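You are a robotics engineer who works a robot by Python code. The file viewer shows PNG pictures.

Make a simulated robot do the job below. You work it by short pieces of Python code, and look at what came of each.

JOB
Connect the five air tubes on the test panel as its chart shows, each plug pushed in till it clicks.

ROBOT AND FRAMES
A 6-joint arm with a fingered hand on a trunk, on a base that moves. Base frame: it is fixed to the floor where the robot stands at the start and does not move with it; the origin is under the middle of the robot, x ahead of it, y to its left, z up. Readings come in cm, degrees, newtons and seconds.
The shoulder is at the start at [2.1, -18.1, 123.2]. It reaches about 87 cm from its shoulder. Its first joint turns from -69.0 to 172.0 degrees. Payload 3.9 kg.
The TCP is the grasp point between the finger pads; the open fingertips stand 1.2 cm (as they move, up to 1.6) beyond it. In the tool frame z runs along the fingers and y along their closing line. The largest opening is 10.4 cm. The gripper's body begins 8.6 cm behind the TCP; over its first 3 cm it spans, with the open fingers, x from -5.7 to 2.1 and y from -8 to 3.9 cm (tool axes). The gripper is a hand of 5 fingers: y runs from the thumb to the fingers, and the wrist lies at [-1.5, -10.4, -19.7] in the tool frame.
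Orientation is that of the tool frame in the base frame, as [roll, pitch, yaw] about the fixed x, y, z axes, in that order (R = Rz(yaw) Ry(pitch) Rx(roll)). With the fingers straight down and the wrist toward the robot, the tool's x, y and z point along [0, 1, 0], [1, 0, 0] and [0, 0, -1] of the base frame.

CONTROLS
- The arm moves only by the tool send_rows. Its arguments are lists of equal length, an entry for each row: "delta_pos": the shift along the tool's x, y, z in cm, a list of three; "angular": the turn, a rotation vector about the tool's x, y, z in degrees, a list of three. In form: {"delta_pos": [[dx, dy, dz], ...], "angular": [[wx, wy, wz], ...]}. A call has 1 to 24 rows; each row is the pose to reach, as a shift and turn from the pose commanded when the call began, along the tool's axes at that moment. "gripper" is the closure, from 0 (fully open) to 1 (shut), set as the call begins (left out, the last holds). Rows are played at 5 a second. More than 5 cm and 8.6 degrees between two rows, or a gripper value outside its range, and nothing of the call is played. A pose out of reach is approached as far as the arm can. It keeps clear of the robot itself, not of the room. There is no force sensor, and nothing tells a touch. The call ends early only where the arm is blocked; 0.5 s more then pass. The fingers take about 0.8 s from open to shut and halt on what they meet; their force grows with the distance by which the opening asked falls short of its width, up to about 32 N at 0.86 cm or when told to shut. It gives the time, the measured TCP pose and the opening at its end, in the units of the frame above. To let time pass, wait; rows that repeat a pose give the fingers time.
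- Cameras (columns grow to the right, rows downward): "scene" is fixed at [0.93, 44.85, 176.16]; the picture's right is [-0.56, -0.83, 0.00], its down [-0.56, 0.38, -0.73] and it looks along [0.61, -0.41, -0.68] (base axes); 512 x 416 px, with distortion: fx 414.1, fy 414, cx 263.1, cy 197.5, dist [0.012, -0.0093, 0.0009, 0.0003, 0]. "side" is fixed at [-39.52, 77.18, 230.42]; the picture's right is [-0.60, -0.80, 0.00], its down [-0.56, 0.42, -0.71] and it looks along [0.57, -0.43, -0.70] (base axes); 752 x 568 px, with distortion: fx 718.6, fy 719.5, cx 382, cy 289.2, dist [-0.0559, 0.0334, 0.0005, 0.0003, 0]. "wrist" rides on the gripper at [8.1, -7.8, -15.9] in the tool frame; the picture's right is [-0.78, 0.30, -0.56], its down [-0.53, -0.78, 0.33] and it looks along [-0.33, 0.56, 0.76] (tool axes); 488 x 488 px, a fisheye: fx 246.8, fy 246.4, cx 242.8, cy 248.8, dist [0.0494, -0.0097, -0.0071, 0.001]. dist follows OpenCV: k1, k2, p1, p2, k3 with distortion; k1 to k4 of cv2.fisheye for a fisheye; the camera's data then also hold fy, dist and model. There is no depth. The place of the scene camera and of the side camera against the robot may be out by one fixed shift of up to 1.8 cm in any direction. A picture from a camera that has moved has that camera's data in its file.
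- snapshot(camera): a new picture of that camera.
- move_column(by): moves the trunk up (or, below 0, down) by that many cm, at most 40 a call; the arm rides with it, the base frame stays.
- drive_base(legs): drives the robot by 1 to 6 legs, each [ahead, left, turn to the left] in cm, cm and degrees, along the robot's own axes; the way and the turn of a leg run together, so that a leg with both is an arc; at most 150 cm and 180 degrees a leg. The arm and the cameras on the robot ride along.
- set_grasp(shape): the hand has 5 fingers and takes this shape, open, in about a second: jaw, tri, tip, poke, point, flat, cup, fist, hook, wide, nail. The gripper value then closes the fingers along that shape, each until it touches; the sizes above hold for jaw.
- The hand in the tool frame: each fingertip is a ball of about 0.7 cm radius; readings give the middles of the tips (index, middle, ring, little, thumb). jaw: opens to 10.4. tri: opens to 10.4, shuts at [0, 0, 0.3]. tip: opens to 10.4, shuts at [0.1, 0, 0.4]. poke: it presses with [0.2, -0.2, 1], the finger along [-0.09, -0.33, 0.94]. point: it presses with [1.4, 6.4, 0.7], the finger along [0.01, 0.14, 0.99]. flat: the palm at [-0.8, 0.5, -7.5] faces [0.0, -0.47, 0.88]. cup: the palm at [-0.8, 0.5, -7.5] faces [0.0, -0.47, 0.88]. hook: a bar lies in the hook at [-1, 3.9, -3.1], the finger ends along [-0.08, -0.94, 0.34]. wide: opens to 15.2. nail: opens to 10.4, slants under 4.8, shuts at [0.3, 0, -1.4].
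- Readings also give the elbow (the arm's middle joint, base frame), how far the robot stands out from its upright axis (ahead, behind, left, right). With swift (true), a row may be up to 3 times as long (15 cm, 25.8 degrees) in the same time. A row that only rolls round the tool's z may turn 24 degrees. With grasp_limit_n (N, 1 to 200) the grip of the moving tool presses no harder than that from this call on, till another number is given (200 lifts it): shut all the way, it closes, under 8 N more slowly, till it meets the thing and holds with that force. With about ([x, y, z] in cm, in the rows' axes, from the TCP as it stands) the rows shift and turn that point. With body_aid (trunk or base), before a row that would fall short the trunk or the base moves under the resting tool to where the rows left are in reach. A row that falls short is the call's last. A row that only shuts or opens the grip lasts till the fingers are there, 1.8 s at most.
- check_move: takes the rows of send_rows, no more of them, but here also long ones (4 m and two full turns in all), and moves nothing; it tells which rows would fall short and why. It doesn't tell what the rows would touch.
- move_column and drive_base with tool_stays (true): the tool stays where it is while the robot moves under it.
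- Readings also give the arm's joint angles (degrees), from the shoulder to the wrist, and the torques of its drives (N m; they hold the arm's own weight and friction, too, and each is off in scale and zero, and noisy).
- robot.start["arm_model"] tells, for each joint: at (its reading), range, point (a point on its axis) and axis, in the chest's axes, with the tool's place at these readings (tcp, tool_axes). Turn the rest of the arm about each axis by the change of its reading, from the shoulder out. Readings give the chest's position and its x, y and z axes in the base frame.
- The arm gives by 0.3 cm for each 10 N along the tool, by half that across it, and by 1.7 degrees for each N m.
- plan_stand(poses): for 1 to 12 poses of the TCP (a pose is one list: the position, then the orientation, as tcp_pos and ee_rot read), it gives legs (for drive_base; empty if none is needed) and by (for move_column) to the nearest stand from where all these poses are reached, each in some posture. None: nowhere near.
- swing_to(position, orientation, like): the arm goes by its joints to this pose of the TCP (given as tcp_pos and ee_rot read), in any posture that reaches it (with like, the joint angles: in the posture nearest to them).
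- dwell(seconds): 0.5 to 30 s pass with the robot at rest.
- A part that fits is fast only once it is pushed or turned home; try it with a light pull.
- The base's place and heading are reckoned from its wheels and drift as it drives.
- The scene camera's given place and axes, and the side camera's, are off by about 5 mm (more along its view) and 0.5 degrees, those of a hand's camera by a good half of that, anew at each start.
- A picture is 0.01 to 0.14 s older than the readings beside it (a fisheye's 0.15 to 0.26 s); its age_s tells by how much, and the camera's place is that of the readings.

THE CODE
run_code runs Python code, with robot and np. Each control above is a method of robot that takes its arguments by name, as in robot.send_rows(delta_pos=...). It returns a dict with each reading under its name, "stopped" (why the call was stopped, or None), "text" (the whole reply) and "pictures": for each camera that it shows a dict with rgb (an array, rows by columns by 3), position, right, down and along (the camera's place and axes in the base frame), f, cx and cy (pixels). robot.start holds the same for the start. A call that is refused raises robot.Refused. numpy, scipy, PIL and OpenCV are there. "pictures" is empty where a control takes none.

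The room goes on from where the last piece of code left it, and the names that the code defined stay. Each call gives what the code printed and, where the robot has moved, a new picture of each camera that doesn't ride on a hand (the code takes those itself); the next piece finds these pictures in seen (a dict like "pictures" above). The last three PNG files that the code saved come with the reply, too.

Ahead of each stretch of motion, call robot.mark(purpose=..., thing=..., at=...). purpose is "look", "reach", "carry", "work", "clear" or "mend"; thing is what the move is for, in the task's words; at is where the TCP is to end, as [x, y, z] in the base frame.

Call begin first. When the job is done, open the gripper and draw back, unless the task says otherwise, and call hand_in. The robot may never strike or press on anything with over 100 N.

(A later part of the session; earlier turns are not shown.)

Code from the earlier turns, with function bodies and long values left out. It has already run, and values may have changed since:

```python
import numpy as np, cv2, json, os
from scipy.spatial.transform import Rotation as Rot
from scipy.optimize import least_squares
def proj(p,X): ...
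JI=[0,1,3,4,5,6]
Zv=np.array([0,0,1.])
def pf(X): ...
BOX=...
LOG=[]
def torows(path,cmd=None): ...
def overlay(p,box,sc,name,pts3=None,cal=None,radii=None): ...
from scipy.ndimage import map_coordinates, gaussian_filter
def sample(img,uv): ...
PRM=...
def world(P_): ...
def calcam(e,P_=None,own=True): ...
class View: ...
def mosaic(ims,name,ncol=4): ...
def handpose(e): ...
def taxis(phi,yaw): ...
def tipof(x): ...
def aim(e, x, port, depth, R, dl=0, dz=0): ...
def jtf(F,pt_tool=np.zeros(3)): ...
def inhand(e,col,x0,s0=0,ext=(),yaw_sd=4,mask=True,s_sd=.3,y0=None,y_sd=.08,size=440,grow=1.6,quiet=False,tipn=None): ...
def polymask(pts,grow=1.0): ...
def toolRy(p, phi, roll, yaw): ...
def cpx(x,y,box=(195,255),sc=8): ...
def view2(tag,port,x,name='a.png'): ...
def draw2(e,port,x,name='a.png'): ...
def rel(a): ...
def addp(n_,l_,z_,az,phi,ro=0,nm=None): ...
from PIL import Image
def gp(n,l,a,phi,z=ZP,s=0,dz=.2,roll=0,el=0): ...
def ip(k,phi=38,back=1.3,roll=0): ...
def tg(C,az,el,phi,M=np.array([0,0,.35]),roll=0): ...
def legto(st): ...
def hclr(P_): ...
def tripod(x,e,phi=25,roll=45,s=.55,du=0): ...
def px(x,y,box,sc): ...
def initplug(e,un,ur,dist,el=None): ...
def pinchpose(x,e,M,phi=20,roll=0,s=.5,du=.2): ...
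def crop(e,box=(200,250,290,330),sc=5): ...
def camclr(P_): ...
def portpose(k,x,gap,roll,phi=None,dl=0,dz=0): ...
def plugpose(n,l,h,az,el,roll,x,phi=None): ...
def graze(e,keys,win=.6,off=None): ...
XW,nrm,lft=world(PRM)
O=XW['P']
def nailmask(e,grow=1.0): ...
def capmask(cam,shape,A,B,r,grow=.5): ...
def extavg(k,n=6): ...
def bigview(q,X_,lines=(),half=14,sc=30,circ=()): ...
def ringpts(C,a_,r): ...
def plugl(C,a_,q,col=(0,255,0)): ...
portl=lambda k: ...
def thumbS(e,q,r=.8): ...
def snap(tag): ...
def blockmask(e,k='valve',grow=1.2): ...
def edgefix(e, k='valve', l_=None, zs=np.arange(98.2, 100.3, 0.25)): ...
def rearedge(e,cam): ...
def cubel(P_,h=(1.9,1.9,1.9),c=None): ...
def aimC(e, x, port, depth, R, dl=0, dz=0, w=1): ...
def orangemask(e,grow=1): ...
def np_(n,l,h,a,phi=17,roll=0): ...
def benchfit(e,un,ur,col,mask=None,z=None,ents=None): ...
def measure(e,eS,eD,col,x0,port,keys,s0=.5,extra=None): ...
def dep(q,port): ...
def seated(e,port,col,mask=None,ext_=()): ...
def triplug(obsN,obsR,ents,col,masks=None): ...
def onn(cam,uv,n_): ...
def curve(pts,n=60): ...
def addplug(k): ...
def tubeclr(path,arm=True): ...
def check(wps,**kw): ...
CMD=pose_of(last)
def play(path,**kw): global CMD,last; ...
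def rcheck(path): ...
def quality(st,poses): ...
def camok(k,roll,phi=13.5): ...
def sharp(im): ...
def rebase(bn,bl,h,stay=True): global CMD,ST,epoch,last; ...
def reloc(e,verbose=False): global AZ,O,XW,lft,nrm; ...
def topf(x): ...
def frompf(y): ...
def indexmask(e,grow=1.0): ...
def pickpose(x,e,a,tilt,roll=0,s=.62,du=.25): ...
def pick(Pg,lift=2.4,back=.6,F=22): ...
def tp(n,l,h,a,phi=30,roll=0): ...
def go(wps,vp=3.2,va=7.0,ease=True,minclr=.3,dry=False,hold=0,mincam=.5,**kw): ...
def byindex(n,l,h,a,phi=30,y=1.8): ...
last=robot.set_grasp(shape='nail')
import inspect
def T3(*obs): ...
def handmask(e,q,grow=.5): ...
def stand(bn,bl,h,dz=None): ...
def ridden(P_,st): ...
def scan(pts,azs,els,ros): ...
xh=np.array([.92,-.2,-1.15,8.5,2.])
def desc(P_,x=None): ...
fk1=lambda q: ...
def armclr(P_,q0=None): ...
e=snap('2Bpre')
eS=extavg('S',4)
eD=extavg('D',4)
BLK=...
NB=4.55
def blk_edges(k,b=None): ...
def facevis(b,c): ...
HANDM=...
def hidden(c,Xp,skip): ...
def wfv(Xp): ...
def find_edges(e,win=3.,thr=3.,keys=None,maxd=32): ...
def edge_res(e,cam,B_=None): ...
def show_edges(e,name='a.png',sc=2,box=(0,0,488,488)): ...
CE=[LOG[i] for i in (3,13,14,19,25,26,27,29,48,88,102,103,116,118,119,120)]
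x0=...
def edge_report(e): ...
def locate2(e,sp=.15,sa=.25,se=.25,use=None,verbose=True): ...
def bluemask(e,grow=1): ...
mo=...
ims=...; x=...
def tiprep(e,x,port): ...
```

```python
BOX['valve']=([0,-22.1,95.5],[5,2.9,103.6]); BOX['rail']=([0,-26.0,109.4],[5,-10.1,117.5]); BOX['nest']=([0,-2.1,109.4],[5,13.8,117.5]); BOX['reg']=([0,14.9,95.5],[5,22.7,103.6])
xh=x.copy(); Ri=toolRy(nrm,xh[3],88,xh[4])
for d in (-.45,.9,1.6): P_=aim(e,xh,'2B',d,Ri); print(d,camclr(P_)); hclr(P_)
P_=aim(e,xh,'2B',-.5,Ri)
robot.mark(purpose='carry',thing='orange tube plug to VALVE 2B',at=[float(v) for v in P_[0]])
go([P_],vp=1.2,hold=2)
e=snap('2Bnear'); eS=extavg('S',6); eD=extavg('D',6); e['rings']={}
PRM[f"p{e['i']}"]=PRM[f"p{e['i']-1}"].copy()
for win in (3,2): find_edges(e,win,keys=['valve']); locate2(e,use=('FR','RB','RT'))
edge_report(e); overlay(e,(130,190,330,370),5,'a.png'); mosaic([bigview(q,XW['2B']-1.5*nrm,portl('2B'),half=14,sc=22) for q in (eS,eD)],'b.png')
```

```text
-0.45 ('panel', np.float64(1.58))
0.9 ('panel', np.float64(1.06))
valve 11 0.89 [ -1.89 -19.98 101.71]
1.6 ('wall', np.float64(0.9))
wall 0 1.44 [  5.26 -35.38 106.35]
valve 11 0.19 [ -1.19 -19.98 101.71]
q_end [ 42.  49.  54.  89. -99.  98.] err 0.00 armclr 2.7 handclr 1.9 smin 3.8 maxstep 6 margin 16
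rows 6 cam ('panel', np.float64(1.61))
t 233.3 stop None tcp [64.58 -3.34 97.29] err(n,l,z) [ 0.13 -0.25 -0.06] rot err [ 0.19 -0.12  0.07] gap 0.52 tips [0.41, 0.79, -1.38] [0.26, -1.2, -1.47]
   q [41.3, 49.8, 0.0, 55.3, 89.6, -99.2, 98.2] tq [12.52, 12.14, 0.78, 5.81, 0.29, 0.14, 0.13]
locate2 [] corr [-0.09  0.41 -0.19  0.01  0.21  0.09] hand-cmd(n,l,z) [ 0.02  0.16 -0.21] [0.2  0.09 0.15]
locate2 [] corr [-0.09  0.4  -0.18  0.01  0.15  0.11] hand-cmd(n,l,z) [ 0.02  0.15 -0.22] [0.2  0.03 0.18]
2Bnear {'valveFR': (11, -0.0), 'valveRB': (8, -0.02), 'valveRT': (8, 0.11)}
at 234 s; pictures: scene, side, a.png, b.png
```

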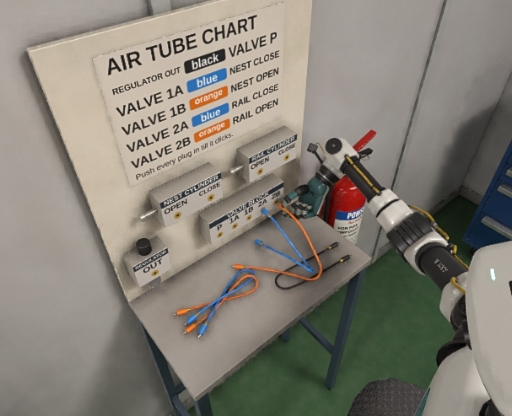

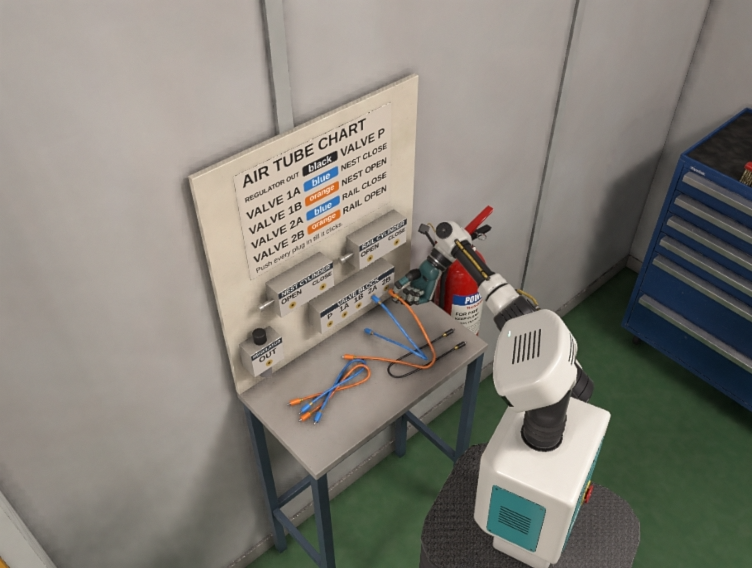

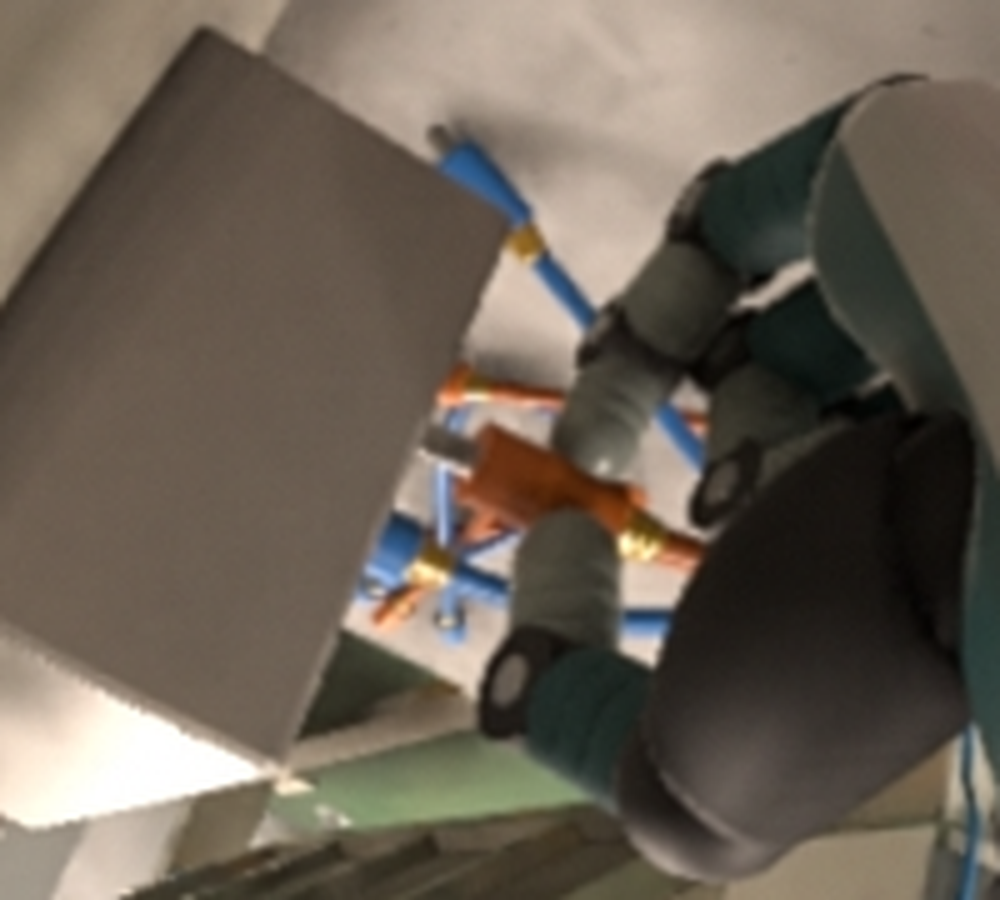

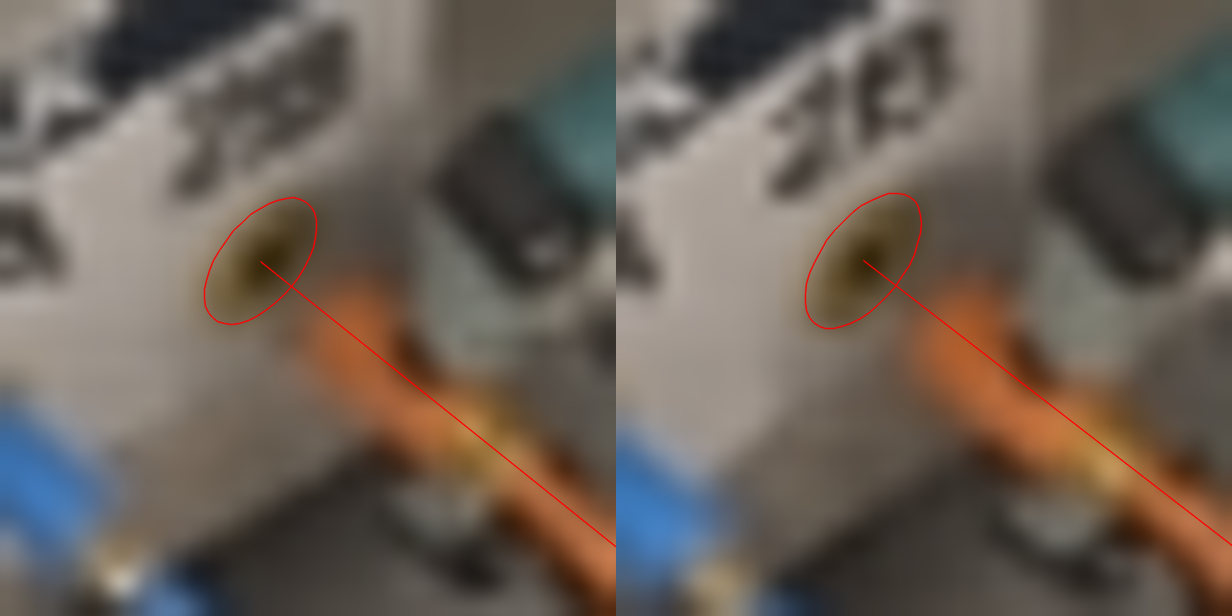

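```python
def blkmask(e,k='valve',grow=1.2):
    b=BLK[k]; pts=[]
    for A_,B_,f in blk_edges(k): pts+=list(np.linspace(A_,B_,12))
    u=proj(calcam(e),wfv(np.array(pts))); return polymask(cv2.convexHull(u.astype(np.float32))[:,0],grow)
def ringmask(q,port,r=1.05):
    u=proj(calcam(q),ringpts(XW[port],nrm,r)); m=np.zeros((q['rgb'].shape[0]*4,q['rgb'].shape[1]*4),np.uint8); cv2.fillPoly(m,[((u+.5)*4).astype(np.int32)],1); return cv2.dilate(m,np.ones((5,5),np.uint8))[2::4,2::4]>0
cl=[[(430,470),(470,482),(520,525),(510,570),(430,570)],[(430,360),(570,375),(560,415),(470,410),(430,410)]]
mo=nailmask(e)|bluemask(e)|polymask([px(*p_,(130,190),5) for p_ in cl[1]],.3)|polymask([px(*p_,(130,190),5) for p_ in [(425,480),(455,480),(455,510),(505,535),(500,570),(425,570)]],.3)
mo|=polymask([px(*p_,(130,190),5) for p_ in [(500,225),(360,580),(300,560),(440,200)]],1.0)
for q in (eS,eD): q['mask']=thumbS(e,q,.9)|ringmask(q,'2B')
x=xh.copy()
for i in range(2): x,ims=inhand(e,'o',x,s0=.55,mask=mo,ext=[eS,eD],yaw_sd=15,s_sd=1)
tiprep(e,x,'2B'); x1=x.copy()
for i in range(2): x,ims2=inhand(e,'o',x,s0=.55,mask=mo,ext=[eS,eD],yaw_sd=15,s_sd=1,y_sd=.3)
tiprep(e,x,'2B')
mosaic(ims+ims2,'a.png',3)
```

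```text
2Bnear C [ 0.85 -0.28 -1.2 ] phi 6.7 yaw -3.5 s 0.54 off [-0.02 -0.04  0.16] tip [ 2.93 -0.41 -0.95] rms 1.46
2Bnear C [ 0.85 -0.28 -1.19] phi 6.8 yaw -3.4 s 0.54 off [-0.02 -0.04  0.17] tip [ 2.93 -0.4  -0.94] rms 1.46
tip-port [-0.64  0.06  0.17] dir left 0.9 up 4.3 deg
2Bnear C [ 0.84 -0.28 -1.19] phi 6.8 yaw -3.4 s 0.54 off [-0.02 -0.04  0.17] tip [ 2.93 -0.4  -0.94] rms 1.46
2Bnear C [ 0.84 -0.28 -1.19] phi 6.8 yaw -3.4 s 0.54 off [-0.02 -0.04  0.17] tip [ 2.93 -0.4  -0.94] rms 1.46
tip-port [-0.64  0.06  0.17] dir left 0.9 up 4.2 deg
at 234 s; pictures: a.png
```

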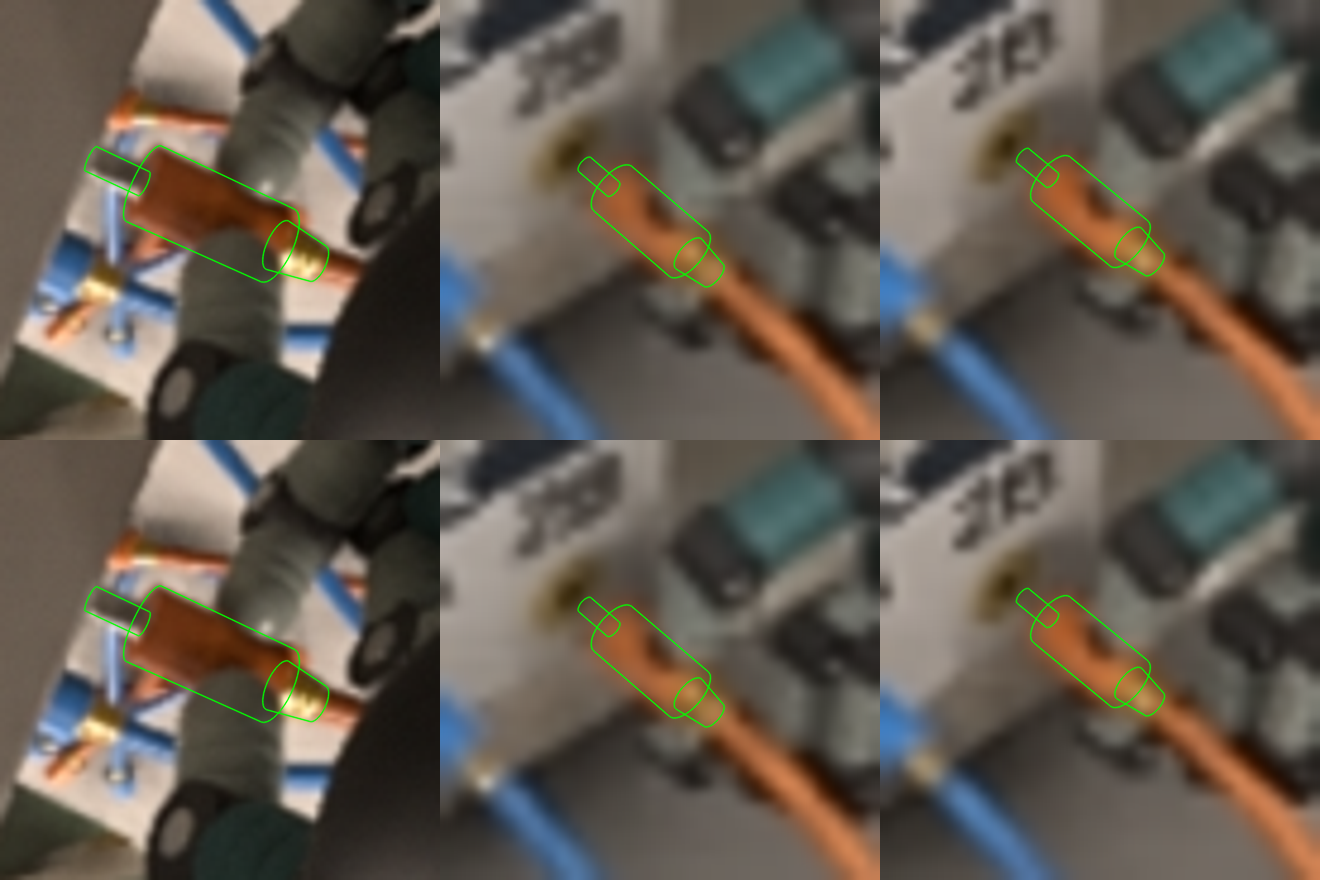

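```python
xh=x.copy(); e1_=e; Ri=toolRy(nrm,xh[3],88,-2.6); port='2B'
def feed(ds,port,dl=0,dz=0,rows=2,stop=16):
    global FE
    for d in ds:
        P_=aim(e1_,xh,port,d,Ri,dl,dz); assert camclr(P_)[1]>.3,camclr(P_)
        global last,CMD
        last=robot.send_rows(**torows([P_]*rows)); CMD=(P_[0].copy(),P_[1].copy()); q=snap(f'{port}_{d}'); FE.append(q)
        J=jtf(-nrm); dt=q['tq']-TQ0; k=np.argmax(np.abs(J[4:]))+4
        print('d %.2f'%d,'hand',dep(q,port).round(2),'dtq',dt.round(2),'F %.1f'%(dt[k]/J[k]),'tips',q['tips'][0],q['tips'][4],last['stopped'])
        if last['stopped'] or abs(dt[k]/J[k])>stop: return
robot.mark(purpose='work',thing='orange tube plug into VALVE 2B',at=[float(v) for v in aim(e1_,xh,port,1.0,Ri)[0]])
FE=[]; go([aim(e1_,xh,port,-.25,Ri)],vp=1,va=3,ease=False,hold=2); q=snap('2B-.25'); FE.append(q); TQ0=q['tq']; print(dep(q,port),jtf(-nrm),q['tips'][[0,4]])
```

```text
q_end [  46.   48.   50.   85. -102.   99.] err 0.00 armclr 2.8 handclr 1.7 smin 3.3 maxstep 3 margin 13
rows 4 cam ('panel', np.float64(1.27))
t 235.0 stop None tcp [64.85 -3.34 97.23] err(n,l,z) [ 0.01 -0.25 -0.11] rot err [-0.02 -0.16 -0.05] gap 0.47 tips [0.41, 0.76, -1.3] [0.26, -1.2, -1.47]
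   q [45.0, 48.4, 0.0, 51.4, 86.2, -101.9, 99.7] tq [14.21, 10.38, 0.69, 5.72, 0.23, -0.14, 0.11]
[-0.37 -0.   -0.05] [-0.24  0.01 -0.05  0.01 -0.22 -0.03] [[ 0.41  0.76 -1.3 ]
 [ 0.26 -1.2  -1.47]]
at 235 s; pictures: scene, side
```

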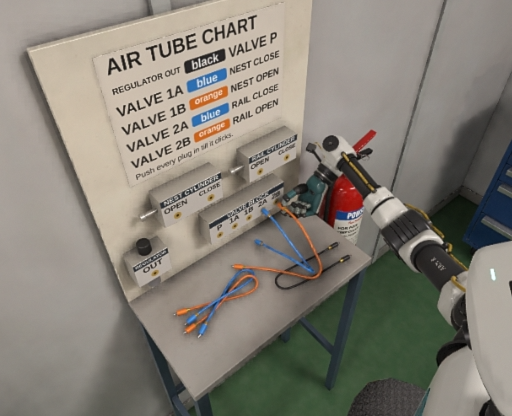

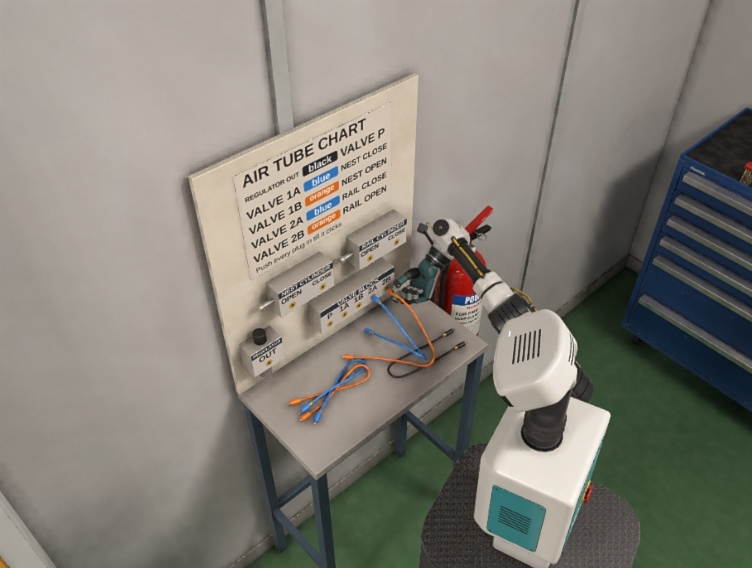

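```python
e=q; eS=extavg('S',6); eD=extavg('D',6); e['rings']={}
PRM[f"p{e['i']}"]=PRM[f"p{e1_['i']}"].copy()
for win in (3,2): find_edges(e,win,keys=['valve']); locate2(e,use=('FR','RB','RT'))
for q in (eS,eD): q['mask']=thumbS(e,q,.9)|ringmask(q,'2B')
mo=nailmask(e)|bluemask(e)|blkmask(e)|polymask([px(*p_,(130,190),5) for p_ in cl[1]],.3)|polymask([px(*p_,(130,190),5) for p_ in [(425,490),(455,490),(455,515),(505,540),(500,570),(425,570)]],.3)
x=xh.copy()
for i in range(2): x,ims=inhand(e,'o',x,s0=.55,mask=mo,ext=[eS,eD],yaw_sd=15,s_sd=1)
tiprep(e,x,'2B'); mosaic(ims,'a.png')
```

```text
locate2 [] corr [-0.02  0.34 -0.12  0.04  0.1   0.03] hand-cmd(n,l,z) [ 0.   0.1 -0.2] [ 0.03 -0.06 -0.02]
locate2 [] corr [-0.02  0.33 -0.11  0.03  0.11  0.03] hand-cmd(n,l,z) [ 0.01  0.08 -0.19] [ 0.02 -0.05 -0.02]
2B-.25 C [ 0.79 -0.25 -1.08] phi 11.4 yaw -3.2 s 0.51 off [-0.04 -0.01  0.21] tip [ 2.85 -0.37 -0.66] rms 1.59
2B-.25 C [ 0.8  -0.26 -1.08] phi 11.4 yaw -3.2 s 0.51 off [-0.04 -0.01  0.21] tip [ 2.85 -0.37 -0.67] rms 1.59
tip-port [-0.31  0.21 -0.  ] dir left 4.5 up 0.6 deg
at 238 s; pictures: a.png
```

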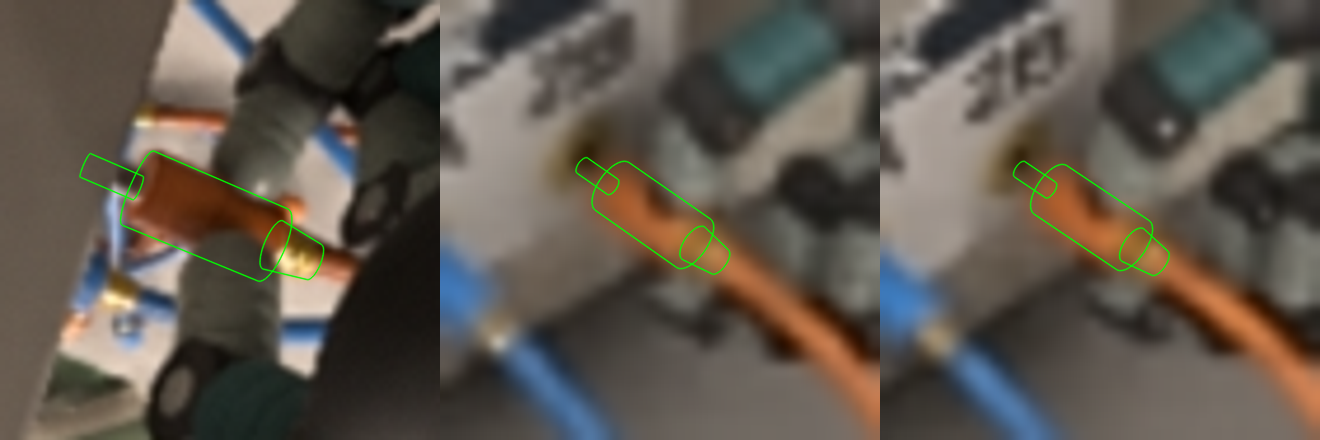

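```python
def feed(ds,port,dl=0,dz=0,rows=2,stop=16):
    global last,CMD
    for d in ds:
        P_=aim(e1_,xh,port,d,Ri,dl,dz); assert camclr(P_)[1]>.3,camclr(P_)
        last=robot.send_rows(**torows([P_]*rows)); CMD=(P_[0].copy(),P_[1].copy()); q=snap(f'{port}_{d}'); FE.append(q)
        J=jtf(-nrm); dt=(q['tq']-TQ0)[JI]; k=np.argmax(np.abs(J[3:]))+3; F_=-dt[k]/J[k]
        print('d %.2f'%d,'hand',dep(q,port).round(2),'dtq',dt.round(2),'F %.1f'%F_,'tips',q['tips'][0],q['tips'][4],last['stopped'])
        if last['stopped'] or F_>stop: return False
    return True
xh=x.copy(); e1_=e; Ri=toolRy(nrm,10.5,88,-2.8)
go([aim(e1_,xh,port,-.2,Ri)],vp=1,va=3,ease=False,hold=1); q=snap('2B-.2'); FE=[q]; TQ0=q['tq']; print(dep(q,port),q['tips'][[0,4]])
if np.abs(q['tips'][[0,4]]-e['tips'][[0,4]]).max()<.04: feed([.15,.45],port,stop=6)
eS=extavg('S',6); eD=extavg('D',6)
mosaic([crop(q,(200,250,290,330),4) for q in FE]+[cv2.resize(bigview(eS,XW['2B']-1.5*nrm,portl('2B'),half=14,sc=22),(360,320))],'a.png')
```

```text
q_end [ 41.  50.  57.  89. -98. 105.] err 0.00 armclr 2.9 handclr 1.6 smin 3.7 maxstep 3 margin 15
rows 3 cam ('panel', np.float64(1.66))
t 240.4 stop None tcp [65.14 -3.32 97.23] err(n,l,z) [ 0.12 -0.23 -0.12] rot err [ 0.26 -0.02 -0.06] gap 0.46 tips [0.42, 0.92, -1.3] [0.34, -1.15, -1.5]
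   q [40.0, 50.3, 0.0, 57.5, 90.0, -97.5, 105.0] tq [12.8, 12.04, 0.9, 5.63, 0.32, 0.15, 0.11]
[-0.09  0.02 -0.02] [[ 0.42  0.92 -1.3 ]
 [ 0.34 -1.15 -1.5 ]]
at 241 s; pictures: scene, side, a.png
```

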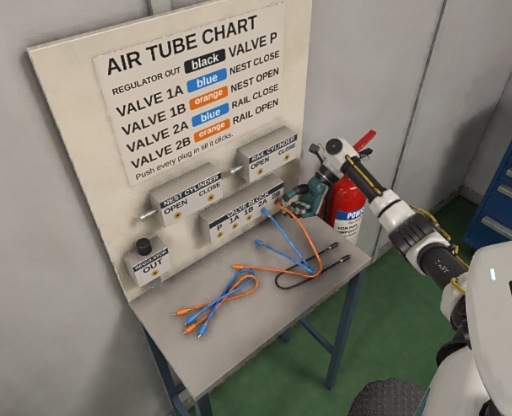

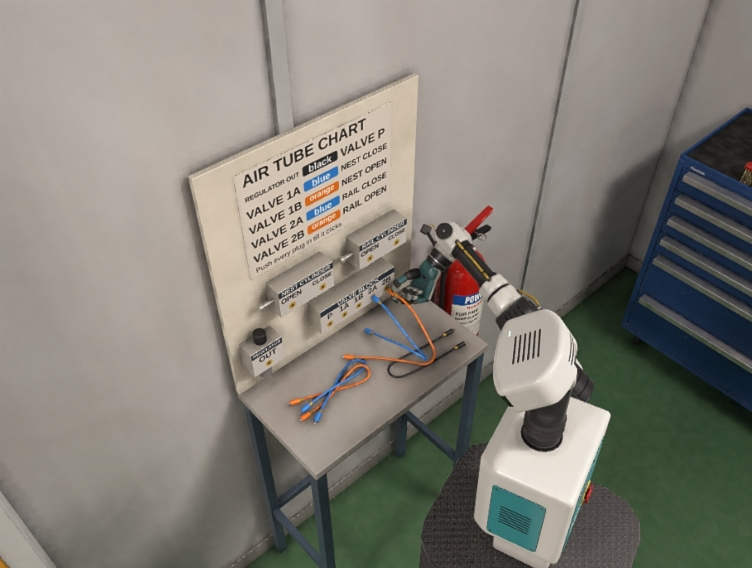

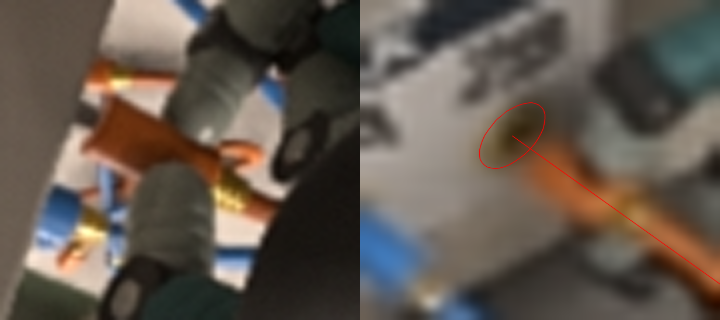

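```python
def near2B(tag,x0):
    global e,eS,eD
    e=snap(tag); eS=extavg('S',6); eD=extavg('D',6); e['rings']={}
    PRM[f"p{e['i']}"]=PRM[f"p{e1_['i']}"].copy()
    for win in (3,2): find_edges(e,win,keys=['valve']); locate2(e,use=('FR','RB','RT'),verbose=win==2)
    for q in (eS,eD): q['mask']=thumbS(e,q,.9)|ringmask(q,'2B')
    mo=nailmask(e)|bluemask(e)|blkmask(e)|polymask([px(*p_,(200,250),4) for p_ in [(85,55),(175,65),(170,95),(125,92),(85,90)]],.3)|polymask([px(*p_,(200,250),4) for p_ in [(70,165),(135,178),(130,215),(70,215)]],.3)|polymask([px(*p_,(200,250),4) for p_ in [(222,135),(260,135),(260,175),(235,172)]],.3)
    x=x0.copy()
    for i in range(2): x,ims=inhand(e,'o',x,s0=.55,mask=mo,ext=[eS,eD],yaw_sd=15,s_sd=1)
    tiprep(e,x,'2B'); mosaic(ims,'a.png'); return x
x=near2B('2Bn3',xh); print(e['tips'][[0,4]])
```

```text
locate2 [] corr [-0.09  0.33 -0.09  0.03  0.25  0.06] hand-cmd(n,l,z) [ 0.01  0.12 -0.16] [0.29 0.23 0.  ]
2Bn3 C [ 0.85 -0.23 -1.05] phi 11.2 yaw -0.2 s 0.53 off [-0.05 -0.11  0.25] tip [ 2.91 -0.23 -0.64] rms 1.59
2Bn3 C [ 0.84 -0.22 -1.04] phi 11.5 yaw -0.0 s 0.52 off [-0.05 -0.1   0.26] tip [ 2.9  -0.22 -0.62] rms 1.59
tip-port [-0.15  0.06 -0.15] dir left 0.9 up -2.9 deg
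[[ 0.42  0.92 -1.3 ]
 [ 0.34 -1.15 -1.5 ]]
at 243 s; pictures: a.png
```

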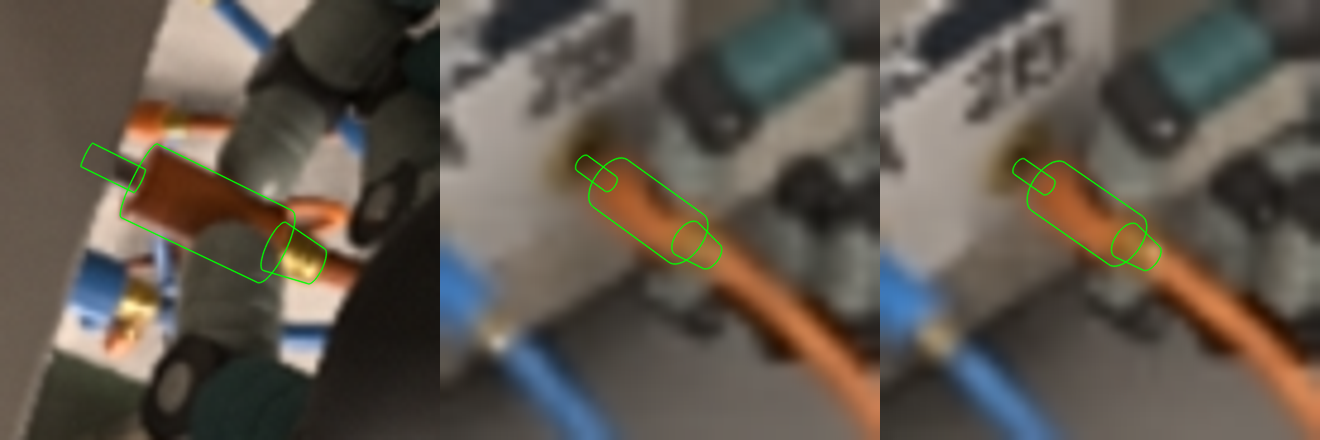

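```python
xh=x.copy(); e1_=e; Ri=toolRy(nrm,11.3,88,-1.0); FE=[]
feed([-.2],port,dz=-.03); TQ0=FE[0]['tq']
ok=feed([.1,.4],port,dz=-.03,stop=7)
eS=extavg('S',6); eD=extavg('D',6)
mosaic([crop(q,(200,250,290,330),4) for q in FE]+[cv2.resize(bigview(eS,XW['2B']-1.5*nrm,portl('2B'),half=14,sc=22),(360,320))],'a.png')
```

```text
d -0.20 hand [-0.2  -0.04 -0.07] dtq [ 0.37 -0.03 -0.62 -0.1  -0.15  0.  ] F -0.7 tips [ 0.42  0.92 -1.3 ] [ 0.14 -1.22 -1.62] None
d 0.10 hand [-0.16 -0.03 -0.11] dtq [ 0.63  0.06  0.61  0.06  0.44 -0.03] F 2.1 tips [ 0.42  0.92 -1.3 ] [ 0.14 -1.22 -1.62] None
d 0.40 hand [ 0.19 -0.15 -0.08] dtq [2.27 0.01 0.83 0.07 1.29 0.11] F 6.0 tips [ 0.42  0.92 -1.3 ] [ 0.23 -1.21 -1.49] None
at 247 s; pictures: scene, side, a.png
```

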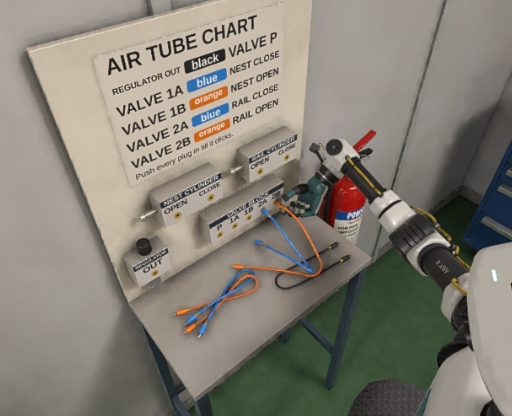

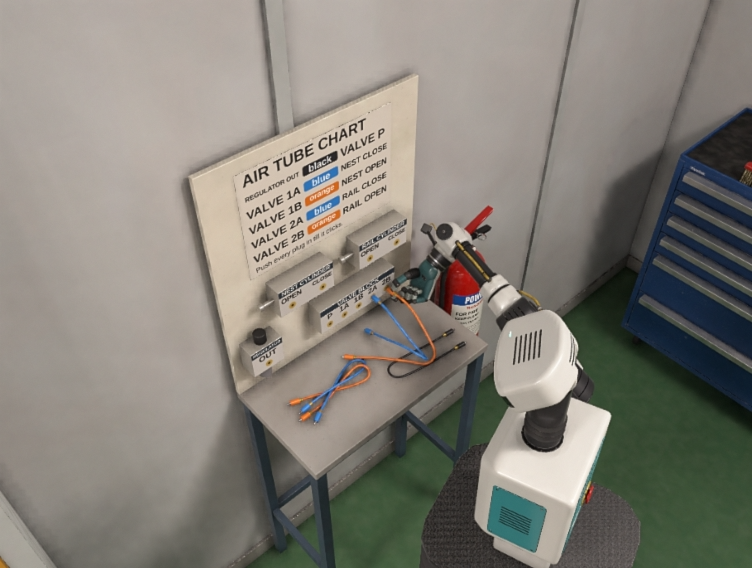

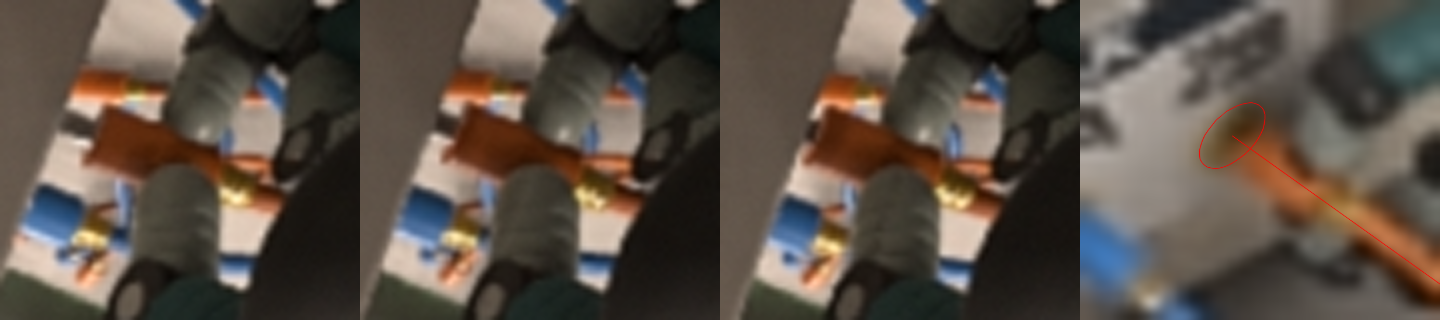

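```python
x=near2B('2Bn4',xh)
for q in LOG[60:102]:
    if 'tq' in q: print(q['i'],q['tag'],q['tq'][[0,3,5]],pf(q['tcp']).round(2),q['tips'][0],q['tips'][4])
```

```text
locate2 [] corr [-0.08  0.43 -0.12  0.05  0.11  0.08] hand-cmd(n,l,z) [-0.17  0.06 -0.26] [ 0.01  0.31 -0.04]
2Bn4 C [ 0.79 -0.3  -1.05] phi 13.8 yaw -2.2 s 0.54 off [-0.06 -0.13  0.22] tip [ 2.83 -0.38 -0.55] rms 1.74
2Bn4 C [ 0.79 -0.3  -1.05] phi 13.8 yaw -2.2 s 0.54 off [-0.06 -0.13  0.22] tip [ 2.83 -0.38 -0.55] rms 1.74
tip-port [0.16 0.03 0.03] dir left 2.5 up 0.9 deg
60 out [17.4   6.34 -0.16] [ -2.08 -13.72  97.05] [ 0.38  0.86 -1.25] [ 0.34 -1.22 -1.57]
61 out [16.45  6.44 -0.87] [ -2.17 -13.71  97.11] [ 0.38  0.86 -1.25] [ 0.5  -1.35 -1.53]
62 in2 [21.17  7.16  2.12] [ -1.8  -13.69  97.05] [ 0.38  0.86 -1.25] [ 0.3  -1.22 -1.55]
63 in2 [22.26  7.62  3.55] [ -1.66 -13.51  97.07] [ 0.38  0.86 -1.25] [ 0.14 -1.23 -1.59]
64 in2 [23.26  7.84  4.01] [ -1.45 -13.51  97.  ] [ 0.41  0.94 -1.33] [-0.16 -1.14 -1.57]
65 in2 [23.56  8.7   4.31] [ -1.23 -13.68  96.89] [ 0.41  0.94 -1.33] [-0.29 -1.15 -1.65]
66 in2 [25.18  8.72  5.16] [ -1.09 -13.59  97.04] [ 0.41  0.94 -1.33] [-0.44 -1.08 -1.75]
67 out2 [18.66  6.72  1.35] [ -1.25 -13.69  96.92] [ 0.41  0.94 -1.33] [-0.34 -1.08 -1.62]
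68 out2 [16.37  6.29 -1.4 ] [ -1.48 -13.74  96.97] [ 0.41  0.94 -1.33] [-0.05 -1.03 -1.62]
69 out2 [18.67  7.04  0.31] [ -2.08 -13.5   97.04] [ 0.41  0.94 -1.33] [-0.05 -1.03 -1.62]
70 out2 [18.45  6.94  0.21] [ -2.32 -13.78  96.86] [ 0.41  0.94 -1.33] [-0.14 -1.02 -1.67]
71 out2 [18.91  6.93  0.26] [ -2.39 -13.55  96.92] [ 0.41  0.94 -1.33] [-0.14 -1.02 -1.67]
72 out3 [18.91  6.93  0.26] [ -2.39 -13.55  96.92] [ 0.41  0.94 -1.33] [-0.14 -1.02 -1.67]
73 in3 [21.22  7.2   0.61] [ -1.73 -13.86  96.88] [ 0.38  0.73 -1.36] [-0.4  -1.11 -1.75]
74 in3 [21.73  7.6   1.31] [ -1.57 -14.07  97.21] [ 0.38  0.73 -1.36] [-0.64 -1.13 -1.77]
75 in3 [24.04  8.33  2.05] [ -1.38 -14.18  97.01] [ 0.38  0.73 -1.36] [-0.68 -1.15 -1.71]
76 in3 [25.04  9.01  2.36] [ -1.4  -14.36  97.  ] [ 0.36  0.66 -1.26] [-0.64 -1.   -1.73]
77 in3 [25.38 10.08  2.83] [ -1.35 -14.15  97.14] [ 0.4   0.73 -1.26] [-0.64 -1.   -1.73]
78 in3 [24.35  9.56  2.7 ] [ -1.23 -13.95  97.06] [ 0.35  0.72 -1.26] [-0.64 -1.   -1.73]
79 in3 [24.98  9.82  2.99] [ -1.03 -14.21  96.97] [ 0.35  0.72 -1.26] [-0.76 -1.01 -1.8 ]
80 in3 [24.4   8.81  2.54] [ -0.98 -14.17  97.08] [ 0.76  0.59 -1.43] [-0.77 -0.87 -1.82]
81 back [18.18  6.85  0.2 ] [ -4.73 -13.96  96.16] [ 0.6   0.92 -1.31] [ 0.56 -1.18 -1.5 ]
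82 lay [16.87  7.29  0.11] [ -7.69 -21.15  86.23] [ 0.44  0.86 -1.21] [-0.25 -1.07 -1.75]
84 g0 [17.23  7.05 -0.1 ] [ -7.96 -21.22  85.48] [ 0.09  1.92 -1.39] [ 0.16 -2.09 -1.54]
85 g5 [17.58  6.71  0.04] [ -7.95 -21.24  85.51] [ 0.35  1.02 -1.41] [ 0.2  -1.35 -1.51]
86 g22 [17.48  6.75  0.03] [ -7.96 -21.23  85.52] [ 0.39  0.96 -1.31] [ 0.35 -1.26 -1.54]
87 glift [17.82  6.82  0.03] [ -8.49 -21.24  87.77] [ 0.39  0.96 -1.31] [ 0.35 -1.26 -1.54]
88 pre2A_2 [16.81  6.88  0.29] [ -6.23 -13.83  97.06] [ 0.36  0.78 -1.32] [ 0.23 -1.24 -1.58]
89 near2 [18.69  7.19  0.12] [ -3.32 -13.74  97.1 ] [ 0.36  0.78 -1.32] [ 0.43 -1.18 -1.53]
90 near2b [18.69  7.19  0.12] [ -3.32 -13.74  97.1 ] [ 0.36  0.78 -1.32] [ 0.43 -1.18 -1.53]
91 in4 [18.96  7.21  0.24] [ -2.82 -14.15  97.06] [ 0.36  0.78 -1.32] [ 0.43 -1.18 -1.53]
92 in4 [20.34  7.04  0.89] [ -2.7  -14.09  96.98] [ 0.36  0.78 -1.32] [ 0.28 -1.22 -1.51]
93 in4 [21.45  7.32  1.29] [ -2.4  -14.09  96.97] [ 0.36  0.78 -1.32] [ 0.28 -1.22 -1.51]
94 in4 [22.64  8.06  1.98] [ -2.3  -13.98  96.84] [ 0.36  0.78 -1.32] [ 0.26 -1.24 -1.47]
95 in4 [23.5   8.41  2.43] [ -2.04 -13.93  96.82] [ 0.36  0.78 -1.32] [ 0.1  -1.21 -1.47]
96 in4 [22.75  7.96  2.22] [ -1.71 -14.02  96.93] [ 0.36  0.78 -1.32] [ 0.1  -1.21 -1.47]
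97 in4 [24.94  9.24  3.2 ] [ -1.67 -14.01  96.98] [ 0.36  0.78 -1.32] [ 0.1  -1.21 -1.47]
98 pull [20.73  7.55  0.82] [ -1.74 -14.1   96.96] [ 0.36  0.78 -1.32] [ 0.2  -1.24 -1.61]
99 pull [19.15  6.66 -0.4 ] [ -1.87 -14.1   96.94] [ 0.36  0.78 -1.32] [ 0.34 -1.16 -1.37]
100 pull [17.85  6.43 -0.97] [ -1.81 -13.9   97.13] [ 0.36  0.78 -1.32] [ 0.51 -1.24 -1.41]
101 after2A [17.79  6.15  0.24] [ -6.53 -16.87  97.49] [ 0.2   2.16 -1.28] [ 0.28 -2.06 -1.5 ]
at 247 s; pictures: a.png
```

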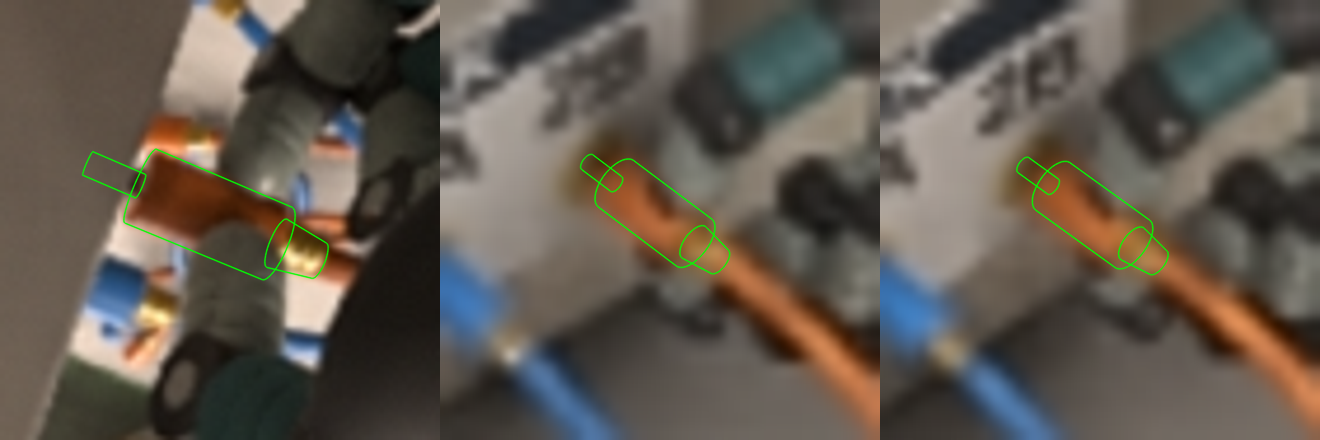

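```python
ok=feed([.7,1.0,1.3,1.6],port,dz=-.03,stop=15)
eS=extavg('S',6); eD=extavg('D',6)
mosaic([crop(q,(200,250,290,330),4) for q in FE[-3:]]+[cv2.resize(bigview(eS,XW['2B']-1.5*nrm,portl('2B'),half=14,sc=22),(360,320))],'a.png')
```

```text
d 0.70 hand [ 0.47  0.04 -0.16] dtq [ 2.73 -0.38  1.11  0.14  1.4   0.05] F 6.6 tips [ 0.42  0.92 -1.3 ] [ 0.23 -1.21 -1.49] None
d 1.00 hand [ 0.64 -0.15 -0.11] dtq [ 3.81 -1.05  1.31  0.22  2.14  0.17] F 10.0 tips [ 0.36  0.79 -1.28] [ 0.13 -1.24 -1.54] None
d 1.30 hand [ 0.89 -0.21 -0.17] dtq [ 3.81 -1.81  1.54  0.14  2.    0.22] F 9.3 tips [ 0.36  0.79 -1.28] [ 0.13 -1.24 -1.54] None
d 1.60 hand [ 1.05 -0.16  0.04] dtq [ 4.83 -1.27  1.92  0.23  2.78  0.31] F 13.0 tips [ 0.36  0.79 -1.28] [ 0.13 -1.24 -1.54] None
at 250 s; pictures: scene, side, a.png
```

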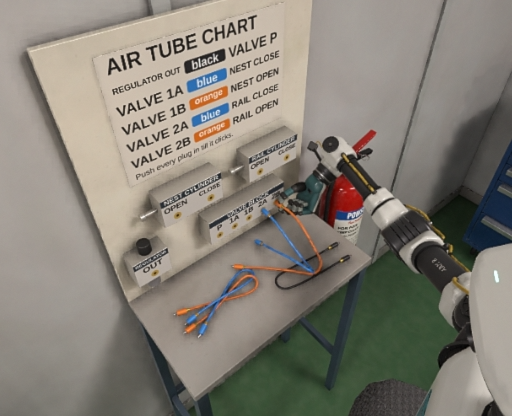

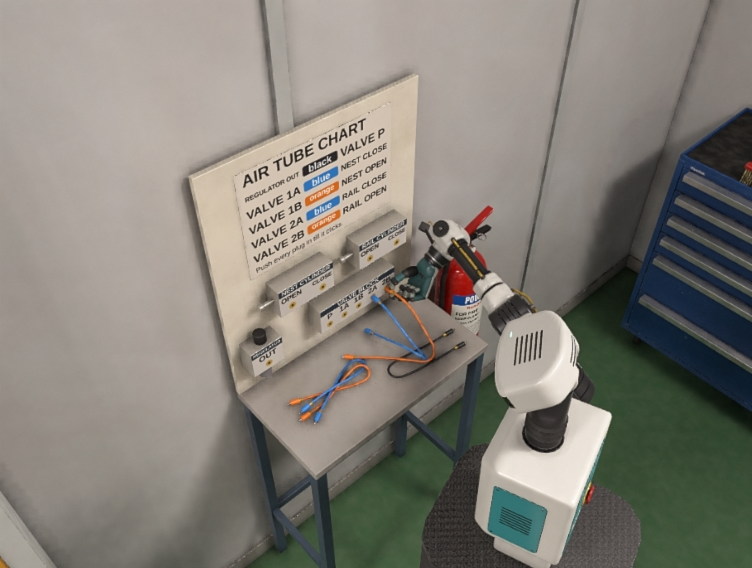

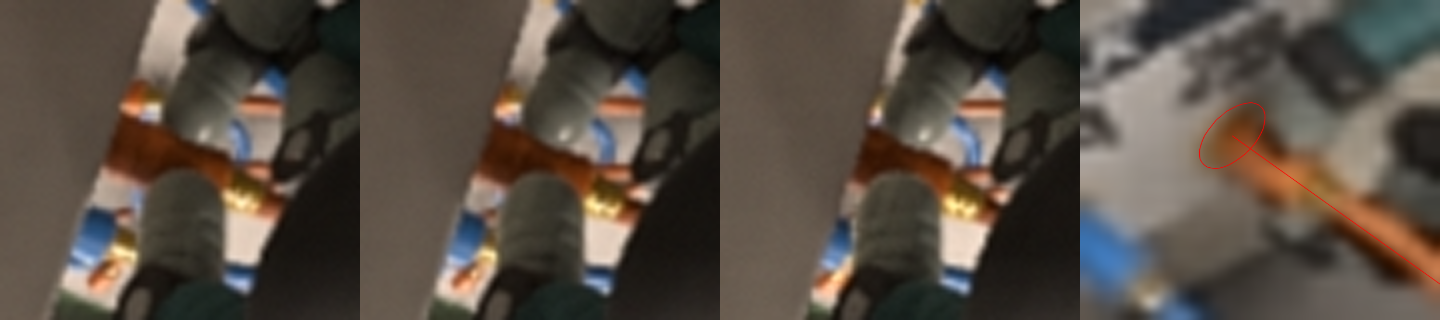

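```python
x=near2B('2Bin',x)
```

```text
locate2 [] corr [-0.02  0.34 -0.19  0.04  0.    0.02] hand-cmd(n,l,z) [-0.42 -0.05 -0.22] [0.01 0.3  0.1 ]
2Bin C [ 0.48 -0.39 -0.94] phi 16.1 yaw -4.5 s 0.37 off [-0.12 -0.13  0.37] tip [ 2.49 -0.55 -0.36] rms 1.37
2Bin C [ 0.48 -0.38 -0.94] phi 16.1 yaw -4.3 s 0.37 off [-0.12 -0.13  0.37] tip [ 2.49 -0.54 -0.36] rms 1.37
tip-port [0.83 0.19 0.24] dir left 5.0 up 3.0 deg
at 250 s; pictures: a.png
```

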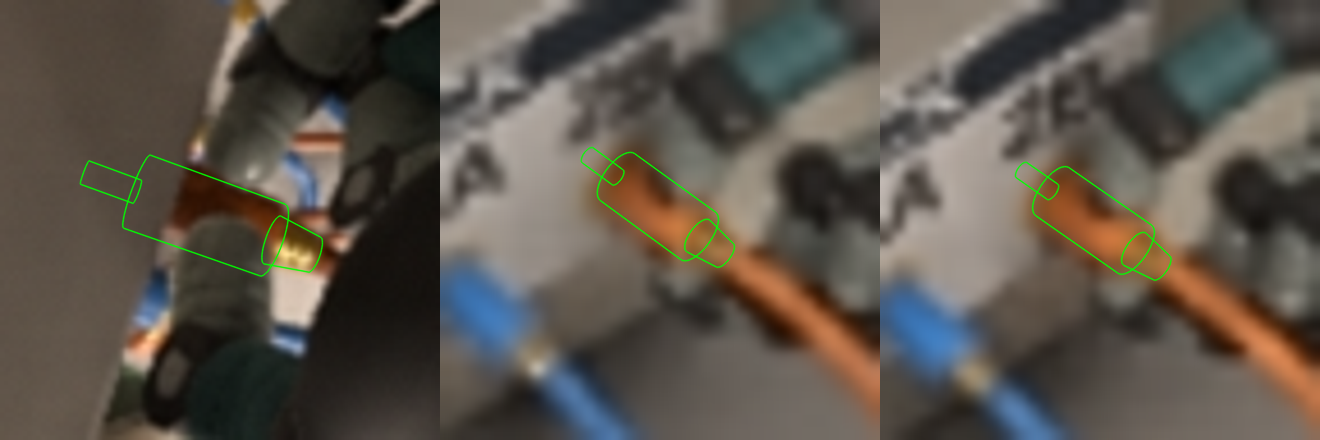

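```python
feed([1.8],port,dz=-.03,stop=30)
feed([1.1,.8,.55],port,dz=-.03,stop=30)
x=near2B('2Bpull',x)
```

```text
d 1.80 hand [ 1.11 -0.15  0.01] dtq [ 5.67 -1.21  1.82  0.02  3.52  0.35] F 16.4 tips [ 0.36  0.79 -1.28] [ 0.13 -1.24 -1.54] None
d 1.10 hand [ 1.04 -0.12  0.03] dtq [ 0.36 -0.29  0.83 -0.18  0.75  0.14] F 3.5 tips [ 0.36  0.79 -1.28] [ 0.19 -1.2  -1.54] None
d 0.80 hand [ 0.71 -0.16  0.03] dtq [-0.08 -0.69  0.28  0.06 -0.41  0.01] F -1.9 tips [ 0.43  0.77 -1.35] [ 0.44 -1.24 -1.36] None
d 0.55 hand [ 0.59 -0.11 -0.08] dtq [-1.85 -0.76  0.56  0.25 -0.99 -0.04] F -4.6 tips [ 0.44  0.88 -1.53] [ 0.48 -1.3  -1.51] None
locate2 [] corr [ 0.02  0.36 -0.06  0.1   0.01 -0.01] hand-cmd(n,l,z) [ 0.21  0.03 -0.2 ] [0.04 0.01 0.07]
2Bpull C [ 0.66 -0.43 -0.9 ] phi 9.7 yaw 3.0 s 0.29 off [-0.09 -0.23  0.57] tip [ 2.72 -0.32 -0.54] rms 1.93
2Bpull C [ 0.66 -0.43 -0.91] phi 9.6 yaw 3.1 s 0.29 off [-0.08 -0.24  0.57] tip [ 2.73 -0.32 -0.56] rms 1.90
tip-port [0.6  0.01 0.04] dir left -1.8 up -4.0 deg
at 252 s; pictures: scene, side, a.png
```

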